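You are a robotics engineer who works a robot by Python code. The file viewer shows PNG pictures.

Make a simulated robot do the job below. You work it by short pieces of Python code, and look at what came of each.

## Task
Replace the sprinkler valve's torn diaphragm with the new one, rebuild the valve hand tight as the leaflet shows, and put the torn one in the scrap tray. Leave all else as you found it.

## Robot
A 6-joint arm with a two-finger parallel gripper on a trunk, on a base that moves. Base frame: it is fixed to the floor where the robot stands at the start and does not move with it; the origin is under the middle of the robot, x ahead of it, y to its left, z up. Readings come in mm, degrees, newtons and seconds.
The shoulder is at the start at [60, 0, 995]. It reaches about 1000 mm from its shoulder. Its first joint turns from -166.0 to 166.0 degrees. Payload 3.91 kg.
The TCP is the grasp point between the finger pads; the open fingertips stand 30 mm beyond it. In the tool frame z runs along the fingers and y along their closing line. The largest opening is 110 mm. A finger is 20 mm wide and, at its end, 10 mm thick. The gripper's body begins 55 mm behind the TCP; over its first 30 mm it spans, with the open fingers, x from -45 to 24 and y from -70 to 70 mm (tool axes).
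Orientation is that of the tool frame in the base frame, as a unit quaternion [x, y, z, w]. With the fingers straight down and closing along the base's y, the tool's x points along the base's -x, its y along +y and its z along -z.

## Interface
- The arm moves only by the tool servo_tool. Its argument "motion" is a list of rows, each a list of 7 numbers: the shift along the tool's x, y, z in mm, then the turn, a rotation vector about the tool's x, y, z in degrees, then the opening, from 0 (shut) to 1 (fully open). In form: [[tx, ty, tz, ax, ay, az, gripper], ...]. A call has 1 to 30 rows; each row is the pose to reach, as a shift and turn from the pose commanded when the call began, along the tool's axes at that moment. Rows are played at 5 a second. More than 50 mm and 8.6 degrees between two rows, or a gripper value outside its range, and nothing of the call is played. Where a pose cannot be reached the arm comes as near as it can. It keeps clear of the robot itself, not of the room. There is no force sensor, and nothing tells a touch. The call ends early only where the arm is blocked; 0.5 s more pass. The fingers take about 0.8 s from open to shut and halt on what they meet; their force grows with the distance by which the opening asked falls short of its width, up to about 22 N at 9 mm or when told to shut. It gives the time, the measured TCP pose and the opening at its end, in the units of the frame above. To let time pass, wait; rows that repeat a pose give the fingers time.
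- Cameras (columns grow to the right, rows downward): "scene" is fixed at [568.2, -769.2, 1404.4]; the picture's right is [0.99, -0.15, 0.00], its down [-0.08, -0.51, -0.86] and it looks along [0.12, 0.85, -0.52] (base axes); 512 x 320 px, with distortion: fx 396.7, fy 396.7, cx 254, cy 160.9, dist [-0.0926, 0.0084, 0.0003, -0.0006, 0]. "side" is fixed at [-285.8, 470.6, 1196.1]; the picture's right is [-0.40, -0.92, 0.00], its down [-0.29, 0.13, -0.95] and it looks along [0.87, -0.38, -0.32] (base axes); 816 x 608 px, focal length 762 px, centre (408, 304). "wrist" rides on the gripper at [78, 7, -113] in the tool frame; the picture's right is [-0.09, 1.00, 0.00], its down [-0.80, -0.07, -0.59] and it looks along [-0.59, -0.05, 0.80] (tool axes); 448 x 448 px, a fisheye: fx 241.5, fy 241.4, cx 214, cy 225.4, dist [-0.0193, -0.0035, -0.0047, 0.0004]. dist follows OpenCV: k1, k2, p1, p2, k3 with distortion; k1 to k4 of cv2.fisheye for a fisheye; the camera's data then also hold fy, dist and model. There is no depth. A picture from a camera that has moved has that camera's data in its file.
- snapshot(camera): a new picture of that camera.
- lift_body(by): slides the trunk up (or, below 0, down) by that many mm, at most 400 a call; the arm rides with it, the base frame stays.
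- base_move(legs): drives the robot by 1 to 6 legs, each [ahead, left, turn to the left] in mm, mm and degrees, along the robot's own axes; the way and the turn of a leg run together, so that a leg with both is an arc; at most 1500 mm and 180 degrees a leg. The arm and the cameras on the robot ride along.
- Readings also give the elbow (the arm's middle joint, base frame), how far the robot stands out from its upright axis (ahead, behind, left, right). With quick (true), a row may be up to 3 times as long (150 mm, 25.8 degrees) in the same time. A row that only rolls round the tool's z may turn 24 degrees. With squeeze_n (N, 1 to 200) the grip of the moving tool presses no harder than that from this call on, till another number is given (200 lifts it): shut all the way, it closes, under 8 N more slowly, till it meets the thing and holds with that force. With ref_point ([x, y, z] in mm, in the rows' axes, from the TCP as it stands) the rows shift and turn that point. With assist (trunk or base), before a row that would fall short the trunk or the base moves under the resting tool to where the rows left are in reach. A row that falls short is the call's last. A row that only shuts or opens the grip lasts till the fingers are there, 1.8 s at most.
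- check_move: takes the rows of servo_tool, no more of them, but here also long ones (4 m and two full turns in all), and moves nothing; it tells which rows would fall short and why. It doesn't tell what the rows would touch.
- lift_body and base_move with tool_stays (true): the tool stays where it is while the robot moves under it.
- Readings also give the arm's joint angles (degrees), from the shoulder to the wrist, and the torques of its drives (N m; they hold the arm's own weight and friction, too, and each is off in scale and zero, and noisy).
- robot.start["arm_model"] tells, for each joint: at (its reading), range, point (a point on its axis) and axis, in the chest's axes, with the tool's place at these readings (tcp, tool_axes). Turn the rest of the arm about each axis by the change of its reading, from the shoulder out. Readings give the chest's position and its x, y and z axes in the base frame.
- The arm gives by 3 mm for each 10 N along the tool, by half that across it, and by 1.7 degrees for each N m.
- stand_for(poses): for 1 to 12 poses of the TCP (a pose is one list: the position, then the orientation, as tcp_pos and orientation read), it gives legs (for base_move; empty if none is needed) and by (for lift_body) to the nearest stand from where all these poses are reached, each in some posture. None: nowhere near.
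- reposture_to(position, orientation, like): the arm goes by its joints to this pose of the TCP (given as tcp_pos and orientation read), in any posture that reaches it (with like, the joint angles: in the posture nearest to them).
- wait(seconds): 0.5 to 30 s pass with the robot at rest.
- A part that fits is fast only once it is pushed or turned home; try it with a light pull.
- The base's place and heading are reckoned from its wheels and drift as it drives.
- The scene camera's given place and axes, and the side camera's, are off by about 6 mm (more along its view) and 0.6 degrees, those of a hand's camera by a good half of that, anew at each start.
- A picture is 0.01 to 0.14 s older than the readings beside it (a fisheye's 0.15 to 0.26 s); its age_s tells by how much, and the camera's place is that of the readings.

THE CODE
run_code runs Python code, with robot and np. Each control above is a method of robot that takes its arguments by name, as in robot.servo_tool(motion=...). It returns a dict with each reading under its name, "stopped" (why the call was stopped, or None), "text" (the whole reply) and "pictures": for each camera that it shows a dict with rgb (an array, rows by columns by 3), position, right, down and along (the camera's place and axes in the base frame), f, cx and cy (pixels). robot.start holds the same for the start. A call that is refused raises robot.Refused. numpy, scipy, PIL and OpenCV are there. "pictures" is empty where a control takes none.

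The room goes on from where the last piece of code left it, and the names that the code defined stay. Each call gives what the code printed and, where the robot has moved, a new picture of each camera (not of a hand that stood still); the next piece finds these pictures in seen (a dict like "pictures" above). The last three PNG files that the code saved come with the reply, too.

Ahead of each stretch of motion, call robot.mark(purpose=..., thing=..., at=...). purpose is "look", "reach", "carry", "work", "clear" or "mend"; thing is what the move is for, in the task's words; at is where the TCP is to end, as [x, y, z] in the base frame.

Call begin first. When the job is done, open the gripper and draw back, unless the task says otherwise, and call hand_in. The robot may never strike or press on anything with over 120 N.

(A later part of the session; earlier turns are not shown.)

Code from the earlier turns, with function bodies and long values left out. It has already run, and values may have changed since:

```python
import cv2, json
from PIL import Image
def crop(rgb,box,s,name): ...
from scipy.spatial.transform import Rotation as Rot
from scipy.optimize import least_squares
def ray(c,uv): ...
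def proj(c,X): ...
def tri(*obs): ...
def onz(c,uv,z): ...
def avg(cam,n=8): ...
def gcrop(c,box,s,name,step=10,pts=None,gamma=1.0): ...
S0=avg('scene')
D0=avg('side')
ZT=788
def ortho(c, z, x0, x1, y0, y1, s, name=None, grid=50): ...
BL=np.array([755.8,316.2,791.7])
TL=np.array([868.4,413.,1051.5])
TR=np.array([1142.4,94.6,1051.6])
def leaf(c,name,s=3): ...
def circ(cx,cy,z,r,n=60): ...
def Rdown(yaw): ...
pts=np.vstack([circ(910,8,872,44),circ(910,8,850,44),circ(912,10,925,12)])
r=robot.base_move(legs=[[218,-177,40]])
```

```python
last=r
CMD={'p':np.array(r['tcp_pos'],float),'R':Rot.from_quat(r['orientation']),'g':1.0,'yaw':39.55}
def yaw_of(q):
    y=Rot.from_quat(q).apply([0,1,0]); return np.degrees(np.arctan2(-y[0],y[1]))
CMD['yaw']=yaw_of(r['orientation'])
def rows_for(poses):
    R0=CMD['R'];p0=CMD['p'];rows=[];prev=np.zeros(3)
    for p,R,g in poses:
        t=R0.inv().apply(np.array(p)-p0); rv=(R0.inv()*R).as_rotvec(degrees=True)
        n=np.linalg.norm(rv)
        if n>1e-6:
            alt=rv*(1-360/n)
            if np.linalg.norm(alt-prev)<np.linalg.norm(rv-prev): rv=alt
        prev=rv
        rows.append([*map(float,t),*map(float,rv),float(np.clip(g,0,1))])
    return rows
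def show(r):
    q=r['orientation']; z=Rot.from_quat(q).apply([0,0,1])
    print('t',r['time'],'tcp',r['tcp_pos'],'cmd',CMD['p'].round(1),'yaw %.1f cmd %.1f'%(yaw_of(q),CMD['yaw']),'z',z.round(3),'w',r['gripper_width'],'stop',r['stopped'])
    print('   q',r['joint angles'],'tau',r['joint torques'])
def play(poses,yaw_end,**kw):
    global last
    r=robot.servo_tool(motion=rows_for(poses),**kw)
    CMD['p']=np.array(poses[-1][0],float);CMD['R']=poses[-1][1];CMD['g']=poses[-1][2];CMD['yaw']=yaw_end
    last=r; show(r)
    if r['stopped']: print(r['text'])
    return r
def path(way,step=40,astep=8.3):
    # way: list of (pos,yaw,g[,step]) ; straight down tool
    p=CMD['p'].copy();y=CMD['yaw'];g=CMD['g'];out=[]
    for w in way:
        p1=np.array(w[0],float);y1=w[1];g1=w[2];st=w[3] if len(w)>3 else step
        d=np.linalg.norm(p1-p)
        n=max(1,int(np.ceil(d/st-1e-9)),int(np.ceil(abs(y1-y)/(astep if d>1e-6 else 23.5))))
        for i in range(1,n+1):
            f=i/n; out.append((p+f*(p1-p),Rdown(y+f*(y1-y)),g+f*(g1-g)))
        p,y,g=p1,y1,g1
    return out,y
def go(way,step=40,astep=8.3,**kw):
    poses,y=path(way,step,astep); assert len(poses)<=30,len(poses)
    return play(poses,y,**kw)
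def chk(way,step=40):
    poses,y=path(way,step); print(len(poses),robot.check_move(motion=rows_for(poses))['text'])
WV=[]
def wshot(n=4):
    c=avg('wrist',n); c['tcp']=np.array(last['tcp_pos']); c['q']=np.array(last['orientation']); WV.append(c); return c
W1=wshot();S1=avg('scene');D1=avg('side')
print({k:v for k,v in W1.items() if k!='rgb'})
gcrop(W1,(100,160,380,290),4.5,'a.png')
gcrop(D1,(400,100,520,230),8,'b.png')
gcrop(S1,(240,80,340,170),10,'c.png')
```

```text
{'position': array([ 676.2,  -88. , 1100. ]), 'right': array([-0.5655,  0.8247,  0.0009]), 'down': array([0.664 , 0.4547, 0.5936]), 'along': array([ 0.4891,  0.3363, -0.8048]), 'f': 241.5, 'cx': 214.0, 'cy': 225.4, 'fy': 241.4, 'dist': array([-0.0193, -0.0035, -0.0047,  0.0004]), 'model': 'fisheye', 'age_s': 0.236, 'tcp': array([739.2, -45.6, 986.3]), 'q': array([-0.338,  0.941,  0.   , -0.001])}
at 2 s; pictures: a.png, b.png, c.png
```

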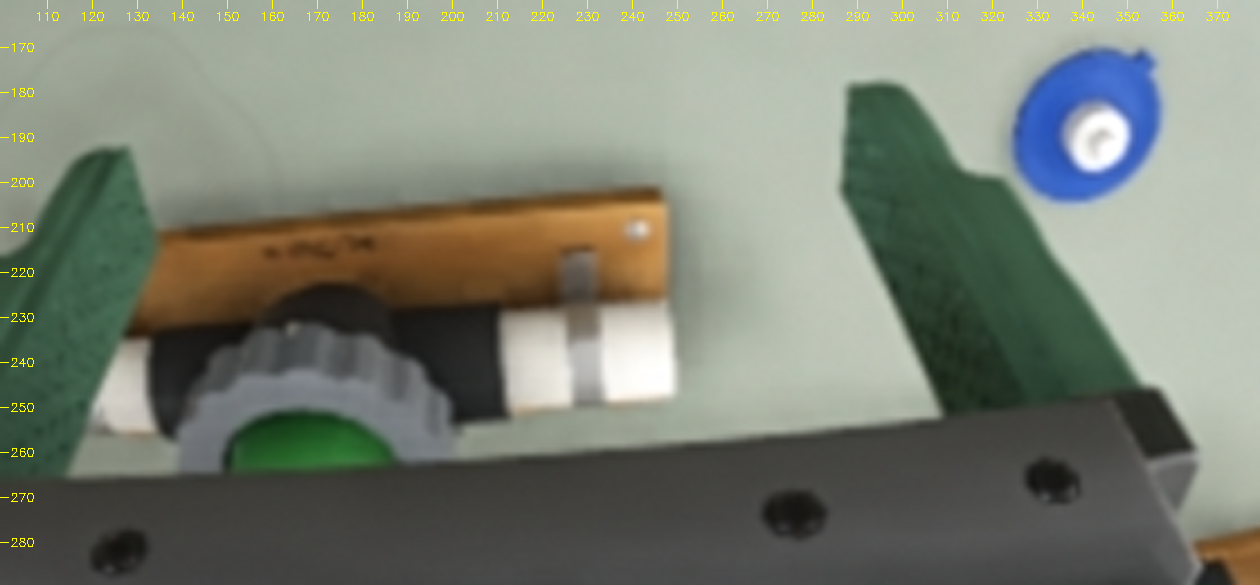

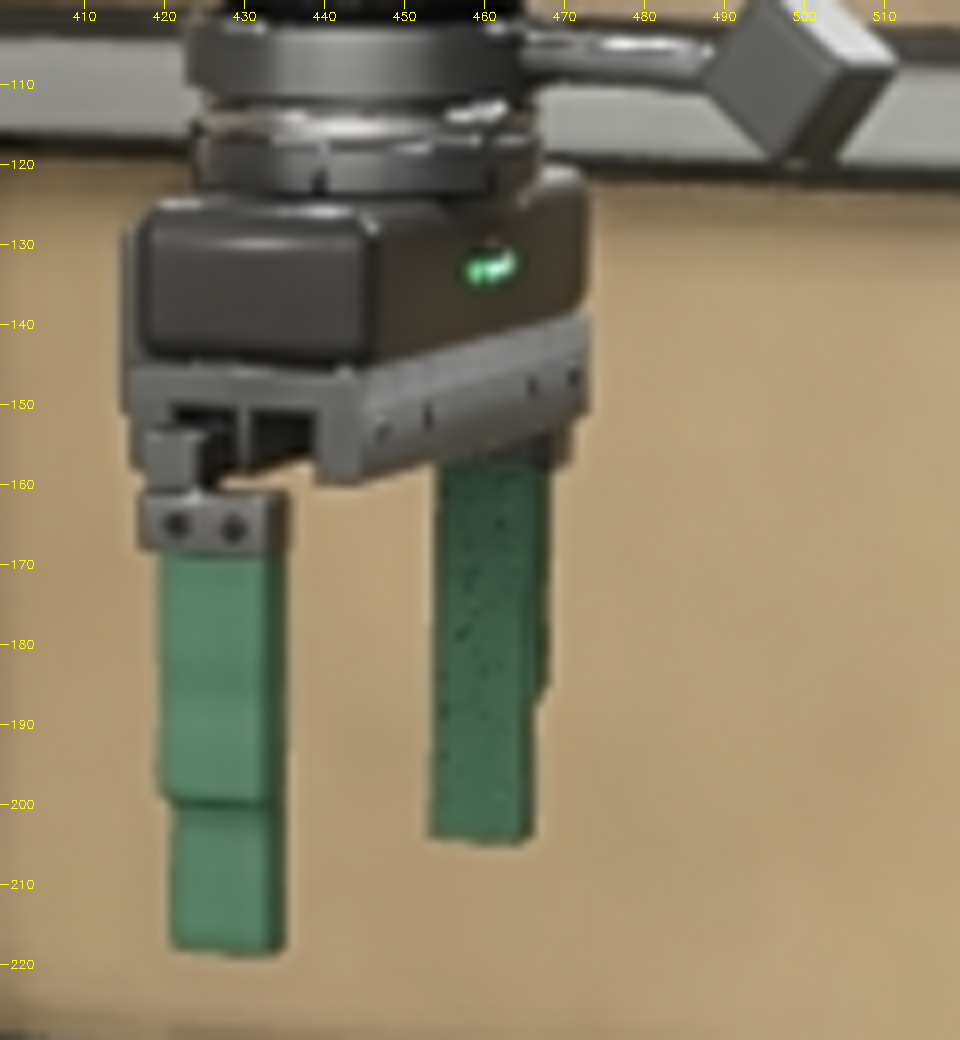

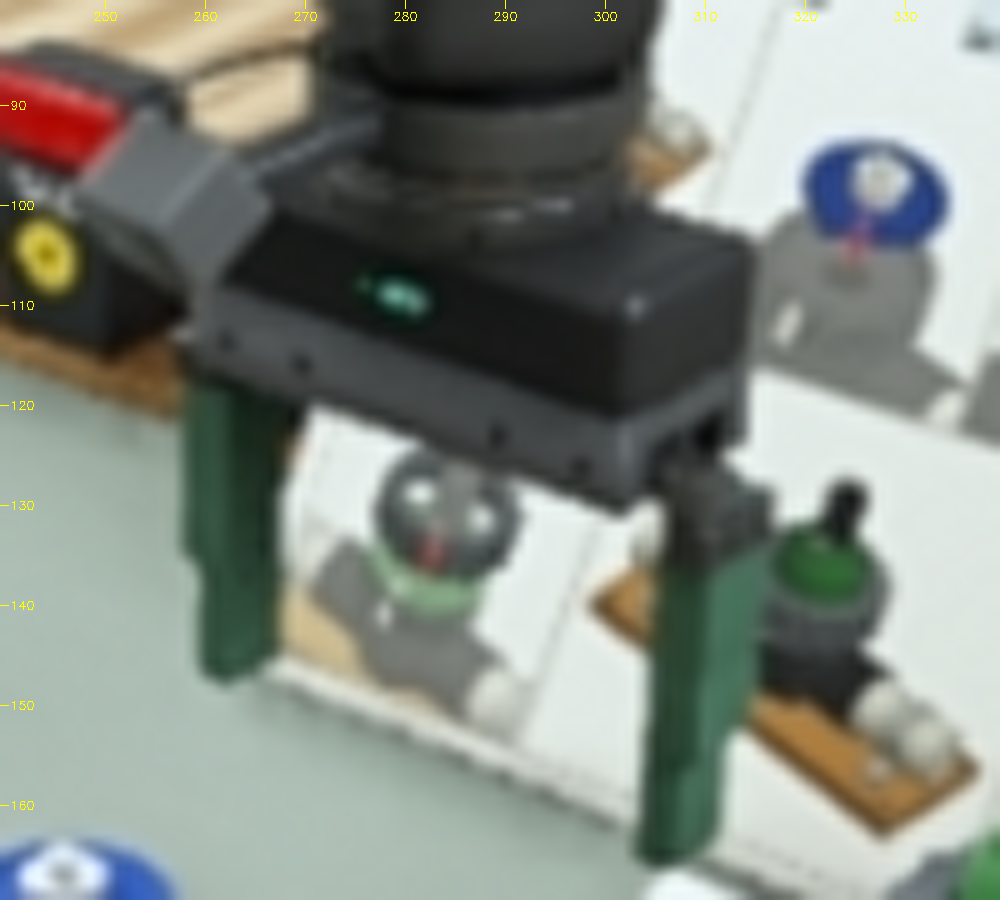

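```python
def fingers(tcp,q,w):
    R=Rot.from_quat(q);L=[]
    for s in(-1,1):
        for x in(-10,10):
            for z in np.arange(-20,30.1,2.5): L.append([x,s*w/2,z])
            for y in np.arange(0,10.1,2): L.append([x,s*(w/2+y),30])
        for x in np.arange(-10,10.1,2): L.append([x,s*w/2,30]); L.append([x,s*(w/2+10),30])
    return R.apply(np.array(L))+tcp
F=fingers(W1['tcp'],W1['q'],110.1)
gcrop(W1,(70,160,380,290),4,'a.png',pts=proj(W1,np.vstack([F,circ(911,9,871,44),circ(684.4,184.8,790,31)])))
gcrop(D1,(400,140,490,230),10,'b.png',pts=proj(D1,F))
gcrop(S1,(240,110,340,175),10,'c.png',pts=proj(S1,F))
print(onz(W1,(241,210.5),800),onz(W1,(344,190.5),806),onz(W1,(354.7,172.5),790))
```

```text
[813.19308162  54.88223321 800.        ] [688.48582256 160.87240941 806.        ] [655.23865933 165.06357312 790.        ]
at 2 s; pictures: a.png, b.png, c.png
```

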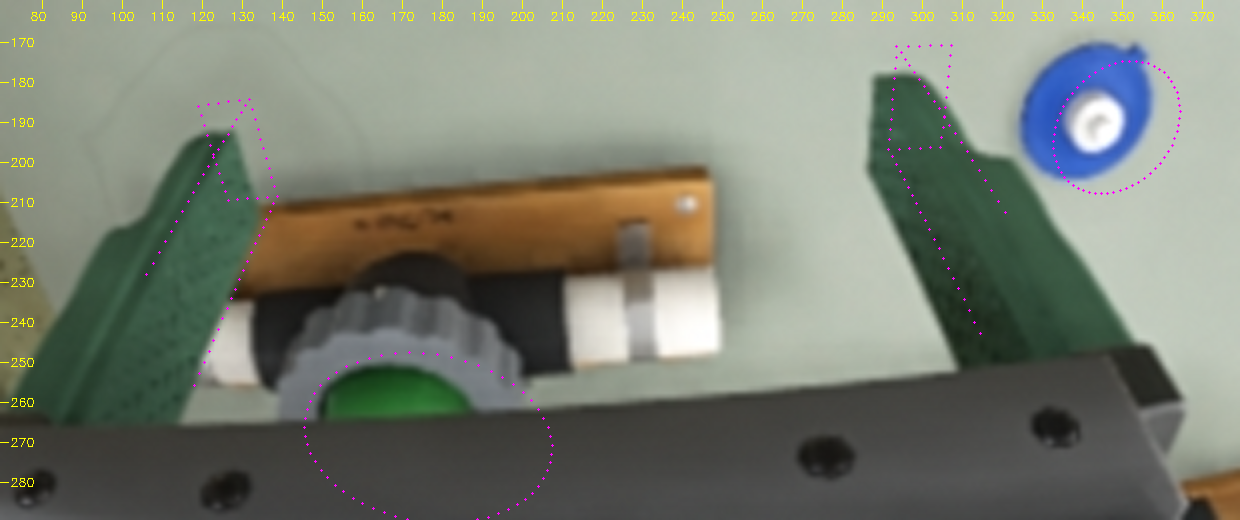

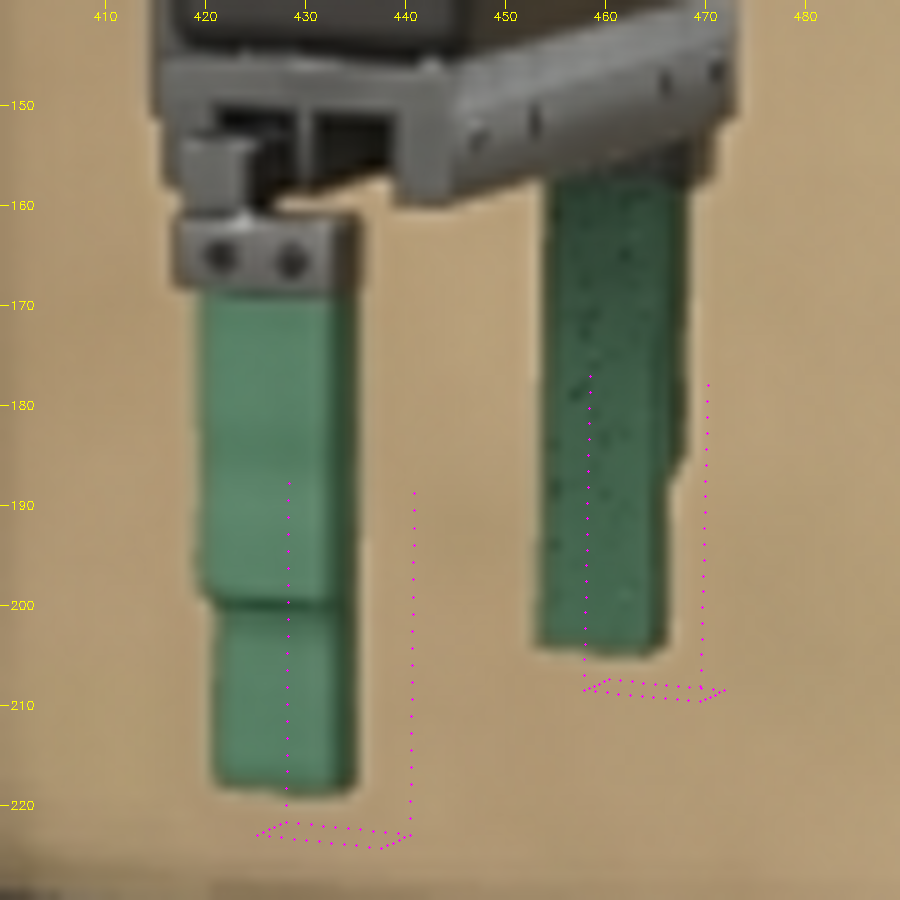

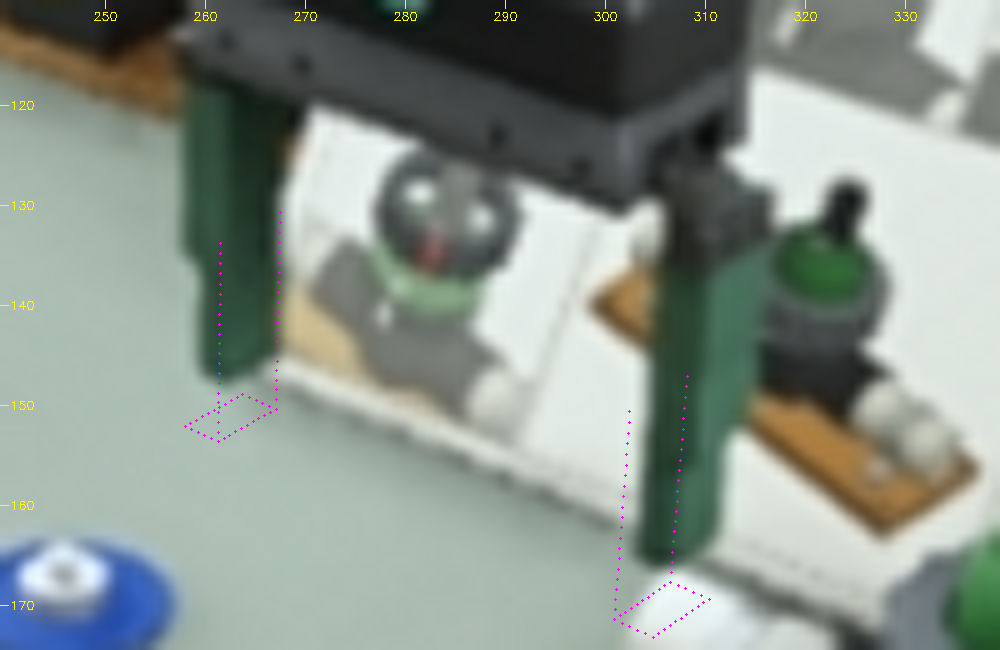

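```python
robot.mark(purpose="reach",thing="valve's ring",at=[908,0,878])
chk([([880,-8,980],-30,1.0)])
r=go([([880,-8,980],-30,1.0)])
W2=wshot();S2=avg('scene');D2=avg('side')
gcrop(W2,(40,20,420,300),3.3,'a.png',20)
```

```text
9 every row is in reach
t 5.2 tcp [880.7, -7.5, 979.7] cmd [880.  -8. 980.] yaw -30.1 cmd -30.0 z [ 0.  0. -1.] w 110.1 stop None
   q [29.1, 43.2, 0.0, 64.4, 0.0, 72.4, 40.5] tau [-0.42, -19.13, -1.12, -8.07, -1.31, -0.04, -0.05]
at 5 s; pictures: scene, wrist, side, a.png
```

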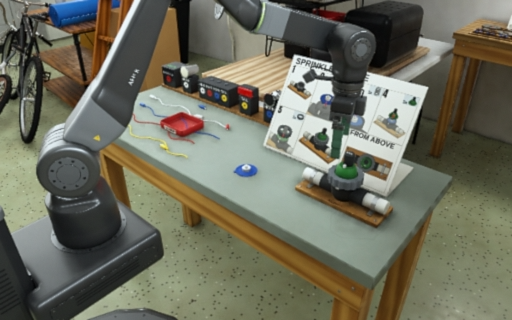

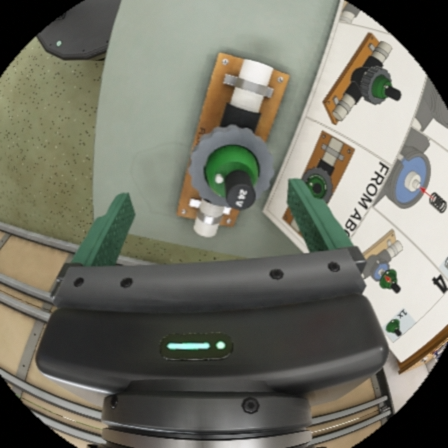

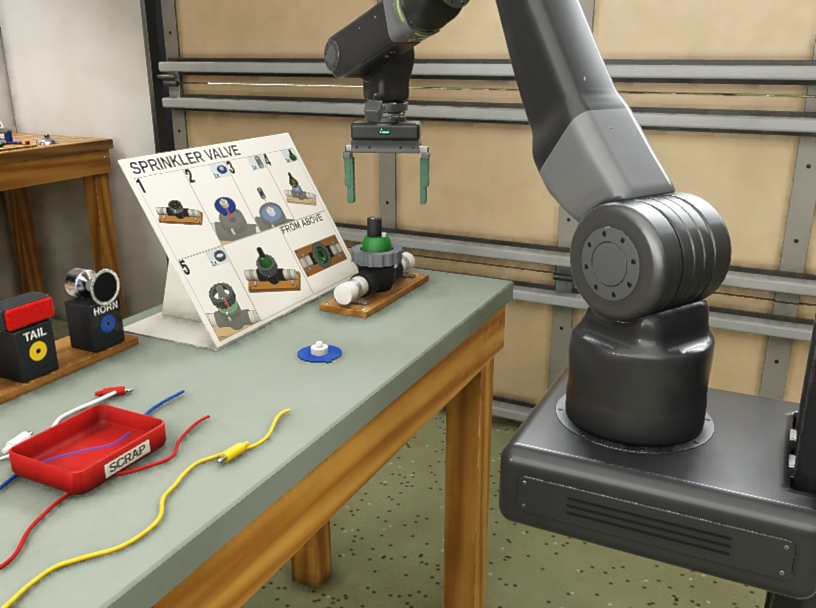

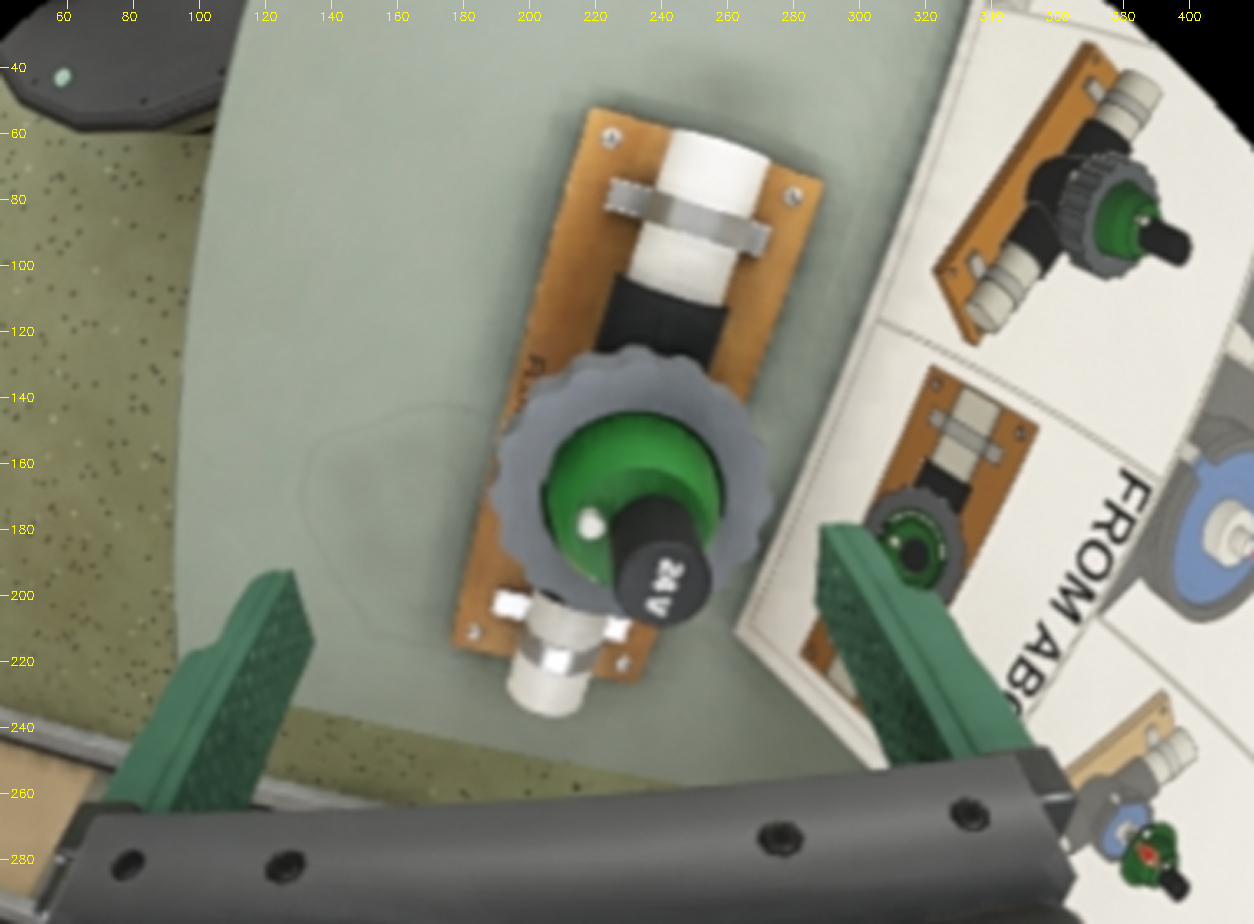

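```python
chk([([908,0,945],-152,1.0)])
r=go([([908,0,945],-152,1.0)])
W3=wshot();S3=avg('scene');D3=avg('side')
gcrop(W3,(40,20,420,300),3.3,'a.png',20)
```

```text
15 every row is in reach
t 8.6 tcp [908.5, 0.3, 947.2] cmd [908.   0. 945.] yaw -152.2 cmd -152.0 z [-0.003 -0.003 -1.   ] w 110.1 stop None
   q [28.7, 48.6, 0.0, 60.2, -0.1, 71.3, 163.0] tau [0.14, -21.31, -0.55, -7.9, -1.19, 0.06, -0.14]
at 9 s; pictures: scene, wrist, side, a.png
```

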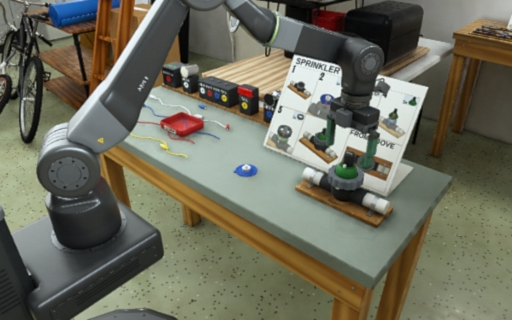

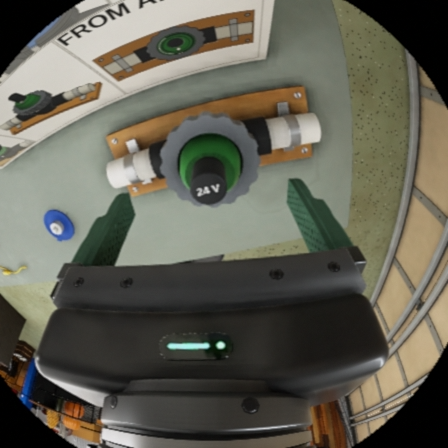

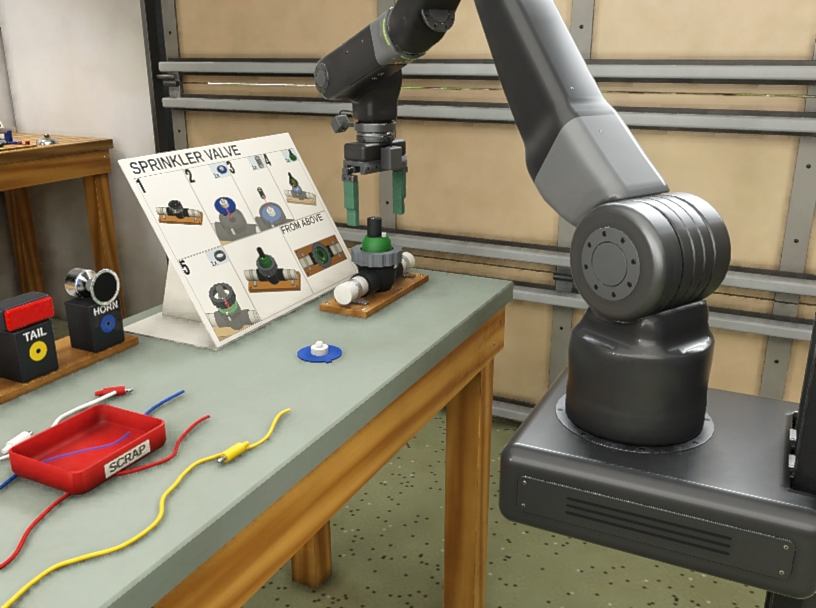

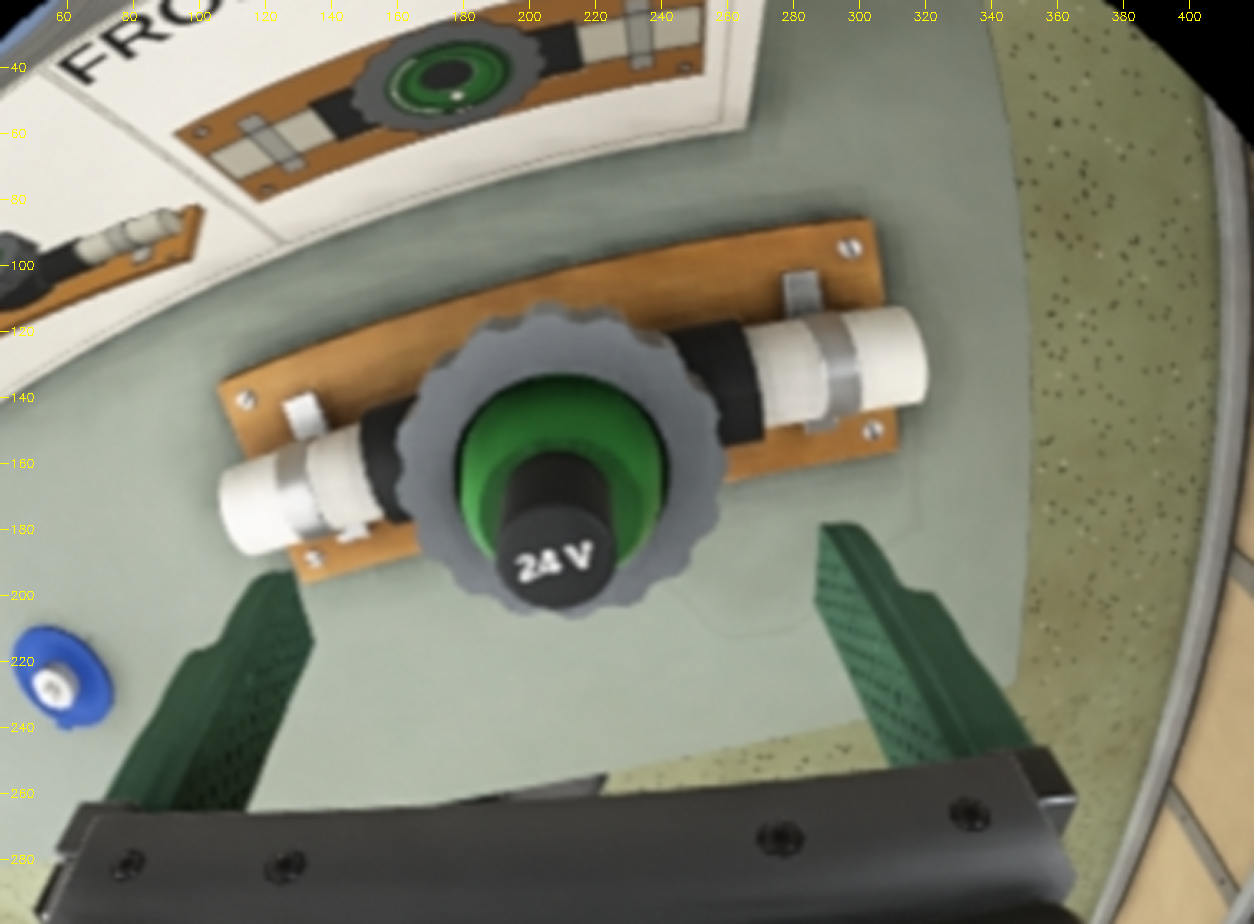

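```python
def tile(items,name,cols=4,h=14,s=11):
    ims=[]
    for c,(u,v),lab in items:
        rgb=c['rgb'];u0=int(round(u));v0=int(round(v))
        pad=cv2.copyMakeBorder(rgb,h,h,h,h,cv2.BORDER_CONSTANT)
        im=cv2.resize(pad[v0:v0+2*h+1,u0:u0+2*h+1],None,fx=s,fy=s,interpolation=cv2.INTER_CUBIC)
        X=int((u-u0+h+.5)*s);Y=int((v-v0+h+.5)*s)
        cv2.drawMarker(im,(X,Y),(255,0,255),cv2.MARKER_CROSS,9,1)
        cv2.putText(im,'%s %.1f,%.1f'%(lab,u,v),(3,14),0,0.45,(255,255,0),1); ims.append(im)
    while len(ims)%cols: ims.append(np.zeros_like(ims[0]))
    Image.fromarray(np.vstack([np.hstack(ims[i:i+cols]) for i in range(0,len(ims),cols)])).save(name)
OBS={'NL':[(W1,(241,210.5)),(W2,(224.7,61.2)),(W3,(134.7,189)),(S0,(299.3,185.6)),(D0,(363.5,308.5))],
'FL':[(W2,(280,79)),(W3,(114.2,140.8)),(D0,(327,302.5))],
'NR':[(W2,(183.3,211)),(W3,(304,150.2)),(S0,(375,220)),(D0,(421.3,275))],
'FR':[(W2,(228.3,220.7)),(W3,(297,94.7))],
'pin':[(W1,(344,190.5)),(W3,(55.7,228.8)),(S0,(245.8,165.5)),(D0,(319,341.5))],
'sol':[(W2,(240.7,196.7)),(W3,(207.7,188.7)),(S0,(349,153)),(D0,(374,217.7))],
'bleed':[(W2,(218.7,178.8)),(S0,(344.2,165)),(D0,(383.5,232.5))]}
tile([(c,uv,k) for k,L in OBS.items() for c,uv in L],'a.png',cols=5,h=14,s=8)
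gcrop(D2,(335,130,440,215),10,'b.png')
gcrop(D3,(335,140,420,235),10,'c.png')
```

```text
at 9 s; pictures: a.png, b.png, c.png
```

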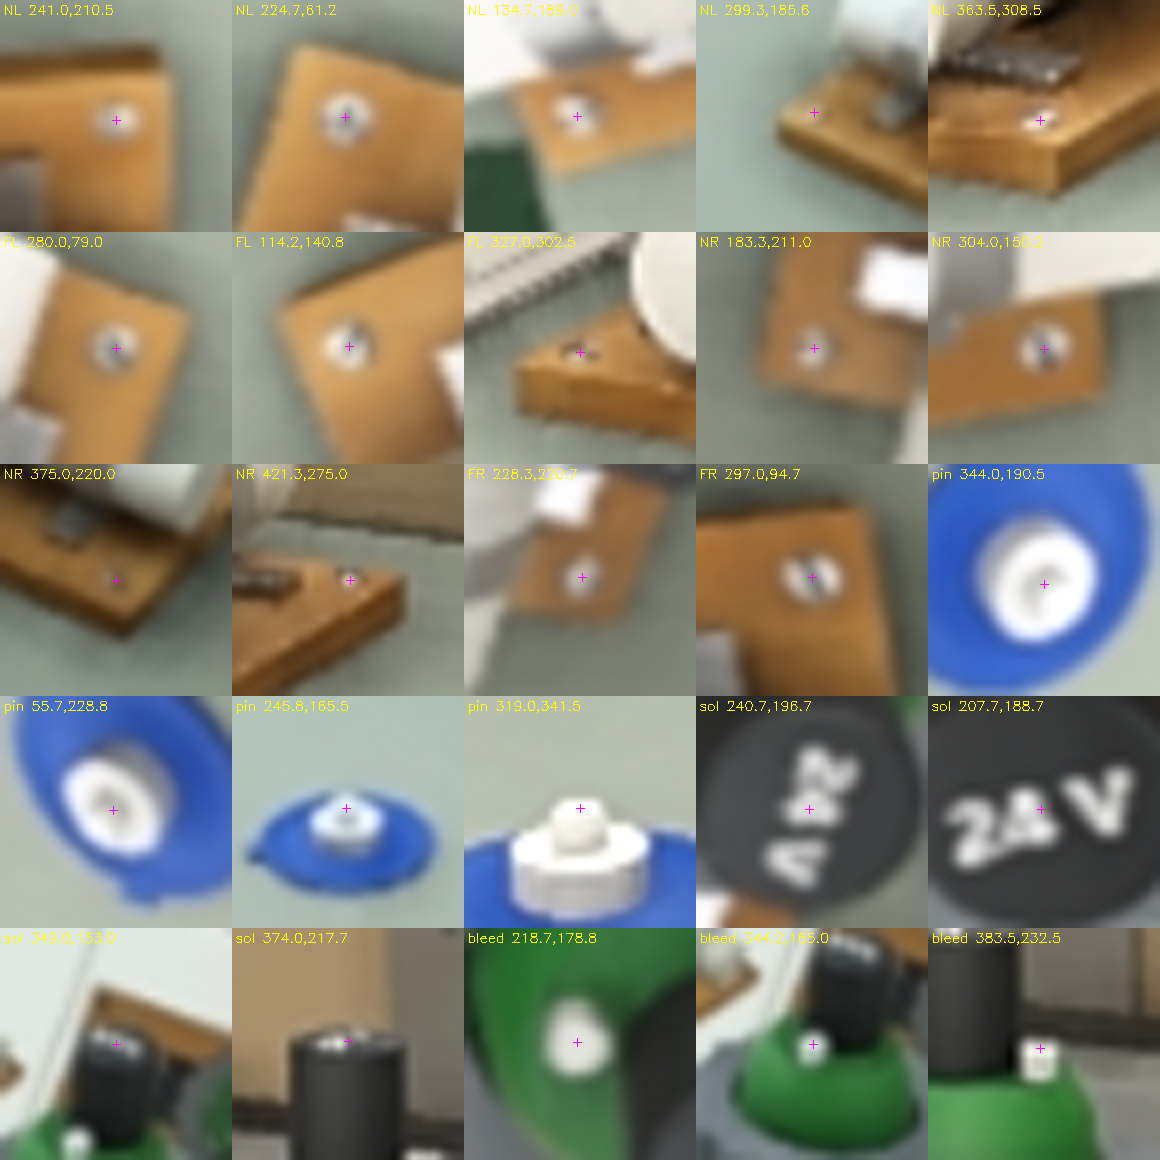

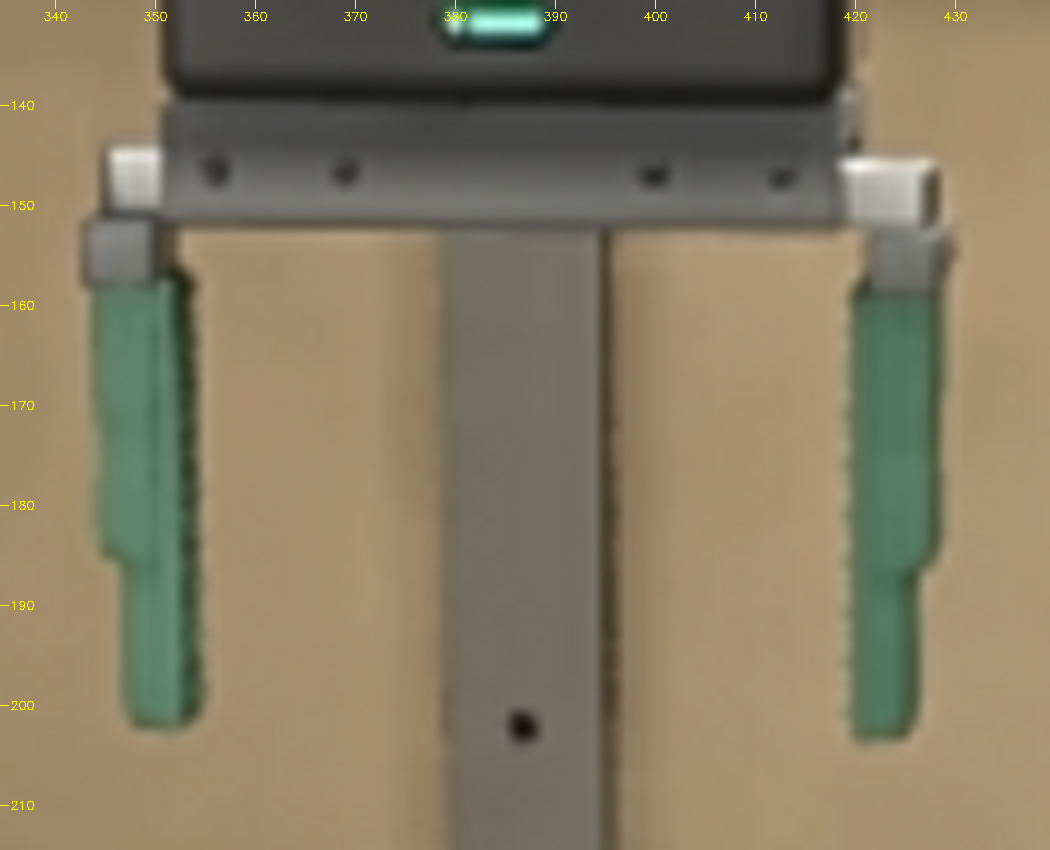

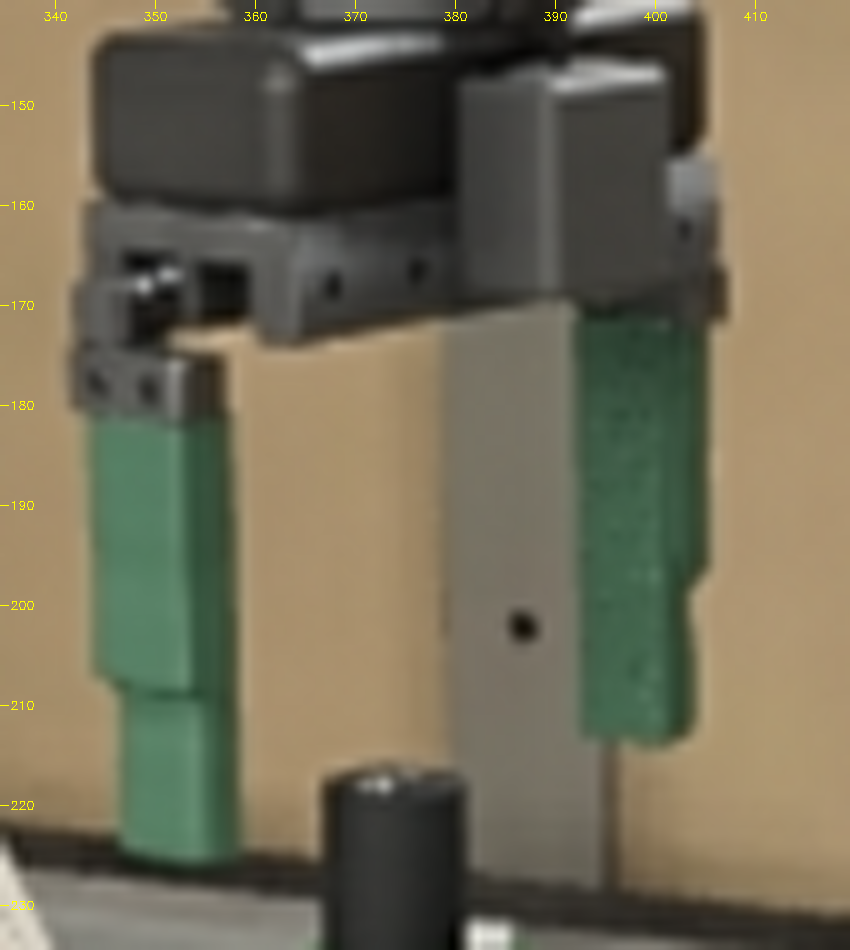

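```python
def kind(c): return {'fisheye':'w','radial':'s'}.get(c.get('model'),'d')
def corr(c,x):
    # x: 6 params in camera axes (mm, deg)
    M=np.stack([c['right'],c['down'],c['along']],1); U,_,Vt=np.linalg.svd(M); M=U@Vt
    M2=M@Rot.from_rotvec(x[3:],degrees=True).as_matrix()
    d=dict(c); d['position']=c['position']+M@x[:3]; d['right'],d['down'],d['along']=M2.T; return d
def toolR(W):
    # tool rotation from the (finer) camera axes
    M=np.stack([W['right'],W['down'],W['along']],1)
    return Rot.from_matrix(M@MCT.T)
MCT=np.mean([Rot.from_quat(W['q']).as_matrix().T@np.stack([W['right'],W['down'],W['along']],1) for W in (W1,W2,W3)],0)
print(MCT,[toolR(W).inv().apply(W['position']-W['tcp']).round(2) for W in (W1,W2,W3)])
TOBS=[ # (cam, W pose, toolpoint name, uv, sigma)
(D1,W1,'f+',(428,217.7),.6),(D1,W1,'f-',(459.6,203.8),.6),(D2,W2,'f+',(351,201),.6),(D2,W2,'f-',(422.7,202.3),.6),(D3,W3,'f-',(352.4,224.5),.6),(D3,W3,'f+',(398.3,212.8),.6),
(S1,W1,'f+',(263.3,145.2),1),(S1,W1,'f-',(307,163.3),1),
(W1,W1,'c-+',(128,192.3),1.2),(W1,W1,'c--',(134.9,214),1.2),(W1,W1,'c++',(288,178.3),1.2),(W1,W1,'c+-',(286.4,202),1.2)]
for n,w,d2,d1,s1 in zip(['sA','sB','sC','sD'],[(78.3,281.7),(126,282.2),(276.1,273.7),(333.4,266.2)],[(412.6,147.3),(400,147.1),(369.1,146.7),(356.2,146.7)],[(471.2,147),(466,148.2),(453,151.5),(447.3,153.3)],[(297.5,126.2),(289.2,123),(269.5,115.8),(262,113.7)]):
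    TOBS+=[(W1,W1,n,w,.5),(D2,W2,n,d2,.4),(D1,W1,n,d1,.5),(S1,W1,n,s1,.5)]
def tp(n,e):
    xs,zs,a,b,zt,hw=e
    return {'f+':[0,60,zt],'f-':[0,-60,zt],'c-+':[hw,-55,zt],'c--':[-hw,-55,zt],'c++':[hw,55,zt],'c+-':[-hw,55,zt],'sA':[xs,-a,zs],'sB':[xs,-b,zs],'sC':[xs,b,zs],'sD':[xs,a,zs]}[n]
def BA():
    global CAL,LM,EX
    names=list(OBS); x0=np.r_[np.zeros(18),24,-63,48,26,30,10,np.concatenate([tri(*OBS[k])[0] for k in names])]
    def res(x,verbose=False):
        cal={'w':x[:6],'s':x[6:12],'d':x[12:18]};e=x[18:24];X=x[24:].reshape(-1,3);R=[]
        R+=list(x[:6]/[2.5,2.5,2.5,.4,.4,.4])+list(x[6:12]/[8,8,10,.7,.7,.7])+list(x[12:18]/[8,8,10,.7,.7,.7])+[(e[4]-30)/1.0,(e[5]-10)/1.]
        for k,p in zip(names,X):
            for c,uv in OBS[k]:
                d=proj(corr(c,cal[kind(c)]),p)-uv; R+=list(d/(1.0 if k in('pin','bleed') else .5))
                if verbose: print(k,kind(c),d.round(1),end='; ')
        for c,W,n,uv,sg in TOBS:
            d=proj(corr(c,cal[kind(c)]),W['tcp']+toolR(W).apply(tp(n,e)))-uv; R+=list(d/sg)
            if verbose: print(n,kind(c),d.round(1),end='; ')
        zz=[X[names.index(k)][2] for k in('NL','FL','NR','FR')]; R+=list((zz-np.mean(zz))/0.4)
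        return np.array(R)
    s=least_squares(res,x0,loss='soft_l1',f_scale=1.5); res(s.x,True)
    x=s.x; CAL={'w':x[:6],'s':x[6:12],'d':x[12:18]};EX=x[18:24];LM=dict(zip(names,x[24:].reshape(-1,3)))
    sd=np.sqrt(np.diag(np.linalg.inv(s.jac.T@s.jac)))
    print('\n',{k:v.round(2) for k,v in CAL.items()},EX.round(1),'\nsd',sd[:6].round(2))
    for i,k in enumerate(names): print(k,LM[k].round(1),sd[24+3*i:27+3*i].round(1))
BA()
def C(c): return corr(c,CAL[kind(c)])
print('board centre',np.mean([LM[k] for k in('NL','FL','NR','FR')],0))
```

```text
[[-8.78749393e-02 -8.01190356e-01 -5.91905511e-01]
 [ 9.96110305e-01 -7.01862299e-02 -5.28939992e-02]
 [ 8.54434049e-04 -5.94279087e-01  8.04264068e-01]] [array([  75.66,    7.54, -113.63]), array([  78.09,    7.46, -113.25]), array([  78.87,    5.55, -112.61])]
NL w [-0.3 -0. ]; NL w [ 1.  -0.4]; NL w [1.4 2.8]; NL s [ 0.4 -0.3]; NL d [-0.3  0. ]; FL w [0.5 1.1]; FL w [-0.2  3.4]; FL d [-0.  0.]; NR w [-0.6 -0.8]; NR w [ 0.2 -2.4]; NR s [-0.2  0.1]; NR d [0.2 0.1]; FR w [-2.6 -0.1]; FR w [-0.2 -0.8]; pin w [-0.2  2.3]; pin w [2.3 6.4]; pin s [ 0.3 -0.1]; pin d [-0.7  1.2]; sol w [0.4 0.2]; sol w [0.1 0.6]; sol s [0.3 0.3]; sol d [-0.4  1.5]; bleed w [-0.   0.3]; bleed s [-0.4 -0.6]; bleed d [0.  0.6]; f+ d [ 0.7 -0.2]; f- d [0.5 0.2]; f+ d [ 0.6 -0.2]; f- d [-0.3 -0.4]; f- d [ 1.  -0.9]; f+ d [ 0.2 -0.6]; f+ s [-0.1  0.7]; f- s [-0.2  1. ]; c-+ w [-0.4 -1.9]; c-- w [-0.6 -1.2]; c++ w [-0.8 -1.2]; c+- w [-1.2 -1.1]; sA w [-0.3 -0.2]; sA d [-0.1 -0.2]; sA d [-0.2 -0.1]; sA s [-0.1 -0.1]; sB w [ 0.1 -0.2]; sB d [-0.2 -0.1]; sB d [-0.1  0.1]; sB s [-0.2  0.1]; sC w [ 0.2 -0.1]; sC d [-0.1  0. ]; sC d [-0.2  0.4]; sC s [0.  0.2]; sD w [-0.1  0.3]; sD d [ 0.3 -0.1]; sD d [-0.1  0.1]; sD s [-0.1 -0.4]; 
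 {'w': array([ 0.94, -4.78, -2.81, -0.59,  1.  ,  0.29]), 's': array([-9.29,  8.25,  1.47, -0.22,  0.49,  0.7 ]), 'd': array([-5.83, 14.66, -8.15,  0.31,  0.56,  0.31])} [ 22.  -63.   45.8  25.1  29.8   9.5] 
sd [0.28 0.82 1.14 0.15 0.12 0.14]
NL [812.4  64.8 790.5] [0.7 0.7 1.4]
FL [867.4 108.4 790.4] [1.2 0.7 1.4]
NR [ 951.4 -105.7  790.9] [1.  0.7 1.4]
FR [1004.8  -63.8  790.8] [1.  0.9 1.4]
pin [685.1 182.  794. ] [1.9 1.8 2.2]
sol [913.2   4.2 914.2] [0.4 0.3 1.3]
bleed [897.5  -7.7 891.8] [1.2 0.9 2.1]
board centre [909.00668964   0.92635061 790.6534544 ]
at 9 s; pictures: none, as the robot has not moved
```

```python
s=robot.snapshot(camera='wrist'); print(s['text']); print({k:v for k,v in s['pictures']['wrist'].items() if k!='rgb'})
print({k:v for k,v in W3.items() if k!='rgb'})
print({k:v for k,v in last['pictures']['wrist'].items() if k!='rgb'} if last['pictures'] else None)
print({k:v for k,v in seen['wrist'].items() if k!='rgb'})
a=s['pictures']['wrist']['rgb'].astype(float); print(np.abs(a-W3['rgb']).mean())
print(cv2.phaseCorrelate(a[60:200,100:330].mean(2),W3['rgb'][60:200,100:330].mean(2)))
```

```text
taken
{'position': array([ 981.3,   32.6, 1059.4]), 'right': array([ 3.873e-01, -9.219e-01,  8.000e-04]), 'down': array([-0.7389, -0.3099,  0.5984]), 'along': array([-0.5514, -0.2323, -0.8012]), 'f': 241.5, 'cx': 214.0, 'cy': 225.4, 'fy': 241.4, 'dist': array([-0.0193, -0.0035, -0.0047,  0.0004]), 'model': 'fisheye', 'age_s': 0.232}
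{'position': array([ 981.3,   32.6, 1059.4]), 'right': array([ 3.873e-01, -9.219e-01,  8.000e-04]), 'down': array([-0.7389, -0.3099,  0.5984]), 'along': array([-0.5514, -0.2323, -0.8012]), 'f': 241.5, 'cx': 214.0, 'cy': 225.4, 'fy': 241.4, 'dist': array([-0.0193, -0.0035, -0.0047,  0.0004]), 'model': 'fisheye', 'age_s': 0.232, 'tcp': array([9.085e+02, 3.000e-01, 9.472e+02]), 'q': array([ 0.971,  0.24 , -0.002,  0.001])}
None
{'position': array([ 981.3,   32.6, 1059.4]), 'right': array([ 3.873e-01, -9.219e-01,  8.000e-04]), 'down': array([-0.7389, -0.3099,  0.5984]), 'along': array([-0.5514, -0.2323, -0.8012]), 'f': 241.5, 'cx': 214.0, 'cy': 225.4, 'fy': 241.4, 'dist': array([-0.0193, -0.0035, -0.0047,  0.0004]), 'model': 'fisheye', 'age_s': 0.232}
1.4478851110756803
((0.008525884203109513, -0.008270102914025301), 0.9939329044357706)
at 9 s; pictures: none, as the robot has not moved
```

```python
CP=np.array([78,7,-113.])
def toolP(W): return W['position']-toolR(W).apply(CP)
for W in (W1,W2,W3): print(toolP(W).round(1),yaw_of(toolR(W).as_quat()).round(2),toolR(W).apply([0,0,1]).round(4))
def pert(W,d):
    Rr=Rot.from_rotvec(d[3:],degrees=True);p=toolP(W);c=dict(W)
    c['position']=p+d[:3]+Rr.apply(W['position']-p)
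    for k in('right','down','along'): c[k]=Rr.apply(W[k])
    return c
def BA(VS,sp=0.8,sr=(0.3,0.3,0.6),verb=True):
    global CAL,LM,EX,PV
    names=list(OBS); nv=len(VS); x0=np.r_[np.zeros(18),24,-63,48,26,30,10,np.concatenate([tri(*OBS[k])[0] for k in names]),np.zeros(6*nv)]
    def res(x,verbose=False):
        cal={'w':x[:6],'s':x[6:12],'d':x[12:18]};e=x[18:24];X=x[24:24+3*len(names)].reshape(-1,3);pv=x[24+3*len(names):].reshape(-1,6);R=[]
        Wp={id(W):pert(W,d) for W,d in zip(VS,pv)}
        cache={}
        def cc(c):
            if id(c) not in cache: cache[id(c)]=corr(Wp.get(id(c),c),cal[kind(c)])
            return cache[id(c)]
        R+=list(x[:6]/[2.5,2.5,2.5,.4,.4,.4])+list(x[6:12]/[8,8,10,.7,.7,.7])+list(x[12:18]/[8,8,10,.7,.7,.7])+[(e[4]-30)/1.0,(e[5]-10)/1.]
        R+=list((pv/[sp,sp,sp,*sr]).ravel())
        for k,p in zip(names,X):
            for c,uv in OBS[k]:
                d=proj(cc(c),p)-uv; R+=list(d/(1.0 if k in('pin','bleed') else .4))
                if verbose: print(k,kind(c),d.round(1),end='; ')
        for c,W,n,uv,sg in TOBS:
            w=Wp[id(W)]
            d=proj(cc(c),toolP(w)+toolR(w).apply(tp(n,e)))-uv; R+=list(d/sg)
            if verbose: print(n,kind(c),d.round(1),end='; ')
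        zz=[X[names.index(k)][2] for k in('NL','FL','NR','FR')]; R+=list((zz-np.mean(zz))/0.4)
        return np.array(R)
    s=least_squares(res,x0,loss='soft_l1',f_scale=2,x_scale='jac',max_nfev=40); res(s.x,verb)
    x=s.x; CAL={'w':x[:6],'s':x[6:12],'d':x[12:18]};EX=x[18:24];LM=dict(zip(names,x[24:24+3*len(names)].reshape(-1,3)));PV=x[24+3*len(names):].reshape(-1,6)
    sd=np.sqrt(np.diag(np.linalg.inv(s.jac.T@s.jac)))
    print('\ncost',s.cost,{k:v.round(2) for k,v in CAL.items()},EX.round(1),'\nsd',sd[:6].round(2));print(PV.round(2))
    for i,k in enumerate(names): print(k,LM[k].round(1),sd[24+3*i:27+3*i].round(1))
    print('board centre',np.mean([LM[k] for k in('NL','FL','NR','FR')],0))
BA([W1,W2,W3])
```

```text
[740.7 -43.7 986.9] 39.48 [-0.0017  0.001  -1.    ]
[880.9  -7.1 980. ] -30.16 [-2.4e-03 -1.0e-04 -1.0e+00]
[908.6   2.  946.8] -152.17 [-0.0041 -0.0035 -1.    ]
NL w [ 0.  -0.1]; NL w [ 0.1 -0.2]; NL w [0.2 0.1]; NL s [ 0.3 -0.1]; NL d [-0.1 -0. ]; FL w [-0.1  0.2]; FL w [-0.2  0. ]; FL d [-0.  -0.1]; NR w [ 0.2 -0.1]; NR w [ 0.2 -0.1]; NR s [-0.3  0.1]; NR d [ 0.1 -0. ]; FR w [-0.1 -0.1]; FR w [ 0.  -0.1]; pin w [-0.5  1.4]; pin w [-0.3  1.5]; pin s [0.4 0.4]; pin d [0.2 1.1]; sol w [0.  0.1]; sol w [-0.1  0.1]; sol s [ 0.1 -0.1]; sol d [-0.   0.3]; bleed w [0.  0.2]; bleed s [-0.2 -0.4]; bleed d [0.1 0.4]; f+ d [-0.2 -0. ]; f- d [0.3 0.2]; f+ d [ 0.2 -0.1]; f- d [-0.1  0.1]; f- d [ 1.3 -0.3]; f+ d [-1.1 -0.3]; f+ s [-0.1  0.4]; f- s [0.1 0.9]; c-+ w [ 0.1 -0.6]; c-- w [-0.  0.]; c++ w [ 0.1 -0.2]; c+- w [-0.1 -0.1]; sA w [-0.1 -0.2]; sA d [ 0.1 -0. ]; sA d [-0.  -0.2]; sA s [-0.1 -0.1]; sB w [ 0.1 -0.1]; sB d [-0.1  0. ]; sB d [ 0. -0.]; sB s [-0.2  0.1]; sC w [ 0.1 -0.1]; sC d [-0.1  0. ]; sC d [-0.2  0.3]; sC s [0.1 0.2]; sD w [-0.   0.3]; sD d [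 0.2 -0.2]; sD d [-0.2 -0. ]; sD s [-0.  -0.5]; 
cost 22.98106010290171 {'w': array([ 2.24, -2.08, -1.28, -0.12,  0.63,  0.35]), 's': array([-6.95,  5.32,  7.  , -0.31,  0.44,  0.73]), 'd': array([-3.31,  7.86,  4.06,  0.11,  0.44,  0.02])} [ 22.  -62.6  45.4  24.9  29.8   9.4] 
sd [0.32 0.83 1.07 0.2  0.16 0.13]
[[ 0.25 -0.4   0.35  0.2  -0.08 -0.03]
 [ 0.31  0.38 -0.51  0.04  0.12  0.02]
 [-0.54 -0.03  0.28  0.05  0.2   2.43]]
NL [812.6  63.6 792.6] [0.9 0.9 1.4]
FL [866.3 107.7 792.5] [1.  0.9 1.4]
NR [ 951.2 -104.3  792.6] [1.1 1.  1.4]
FR [1004.5  -60.   792.6] [1.2 1.1 1.5]
pin [686.5 178.2 796.1] [1.9 1.8 2. ]
sol [912.4   4.1 916.9] [0.7 0.6 1.3]
bleed [898.   -7.5 892.8] [1.3 1.1 2. ]
board centre [908.62161439   1.74166131 792.58634686]
at 9 s; pictures: none, as the robot has not moved
```

```python
def look(n=4):
    global last
    last=robot.wait(seconds=0.5); show(last)
    return wshot(n),avg('scene',n),avg('side',n)
W3b,S3b,D3b=look()
def track(c0,c1,uv,h=7):
    p,st,err=cv2.calcOpticalFlowPyrLK(cv2.cvtColor(c0['rgb'],cv2.COLOR_RGB2GRAY),cv2.cvtColor(c1['rgb'],cv2.COLOR_RGB2GRAY),np.float32([[uv]]),None,winSize=(2*h+1,2*h+1),maxLevel=2)
    return tuple(p[0,0].astype(float).round(2))
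for k,L in OBS.items():
    for c,uv in list(L):
        if c is W3:
            u=track(W3,W3b,uv); print(k,uv,u); L.append((W3b,u))
tile([(c,uv,k) for k,L in OBS.items() for c,uv in L if c is W3b],'a.png',cols=3,h=14,s=10)
print(toolP(W3b),yaw_of(toolR(W3b).as_quat()),toolR(W3b).apply([0,0,1]))
```

```text
t 9.1 tcp [908.4, 0.2, 947.4] cmd [908.   0. 945.] yaw -152.0 cmd -152.0 z [-0.003 -0.003 -1.   ] w 110.1 stop None
   q [28.7, 48.6, 0.0, 60.3, -0.1, 71.2, 162.8] tau [-0.53, -20.79, -0.57, -7.46, -1.33, 0.03, -0.11]
NL (134.7, 189) (np.float64(136.29), np.float64(192.35))
FL (114.2, 140.8) (np.float64(114.32), np.float64(144.92))
NR (304, 150.2) (np.float64(304.68), np.float64(146.23))
FR (297, 94.7) (np.float64(295.18), np.float64(90.86))
pin (55.7, 228.8) (np.float64(60.33), np.float64(234.55))
sol (207.7, 188.7) (np.float64(206.94), np.float64(189.66))
[909.4727844    2.39598365 947.04556851] -152.07154625798364 [-0.00206382 -0.00315573 -0.99999289]
at 9 s; pictures: scene, wrist, side, a.png
```

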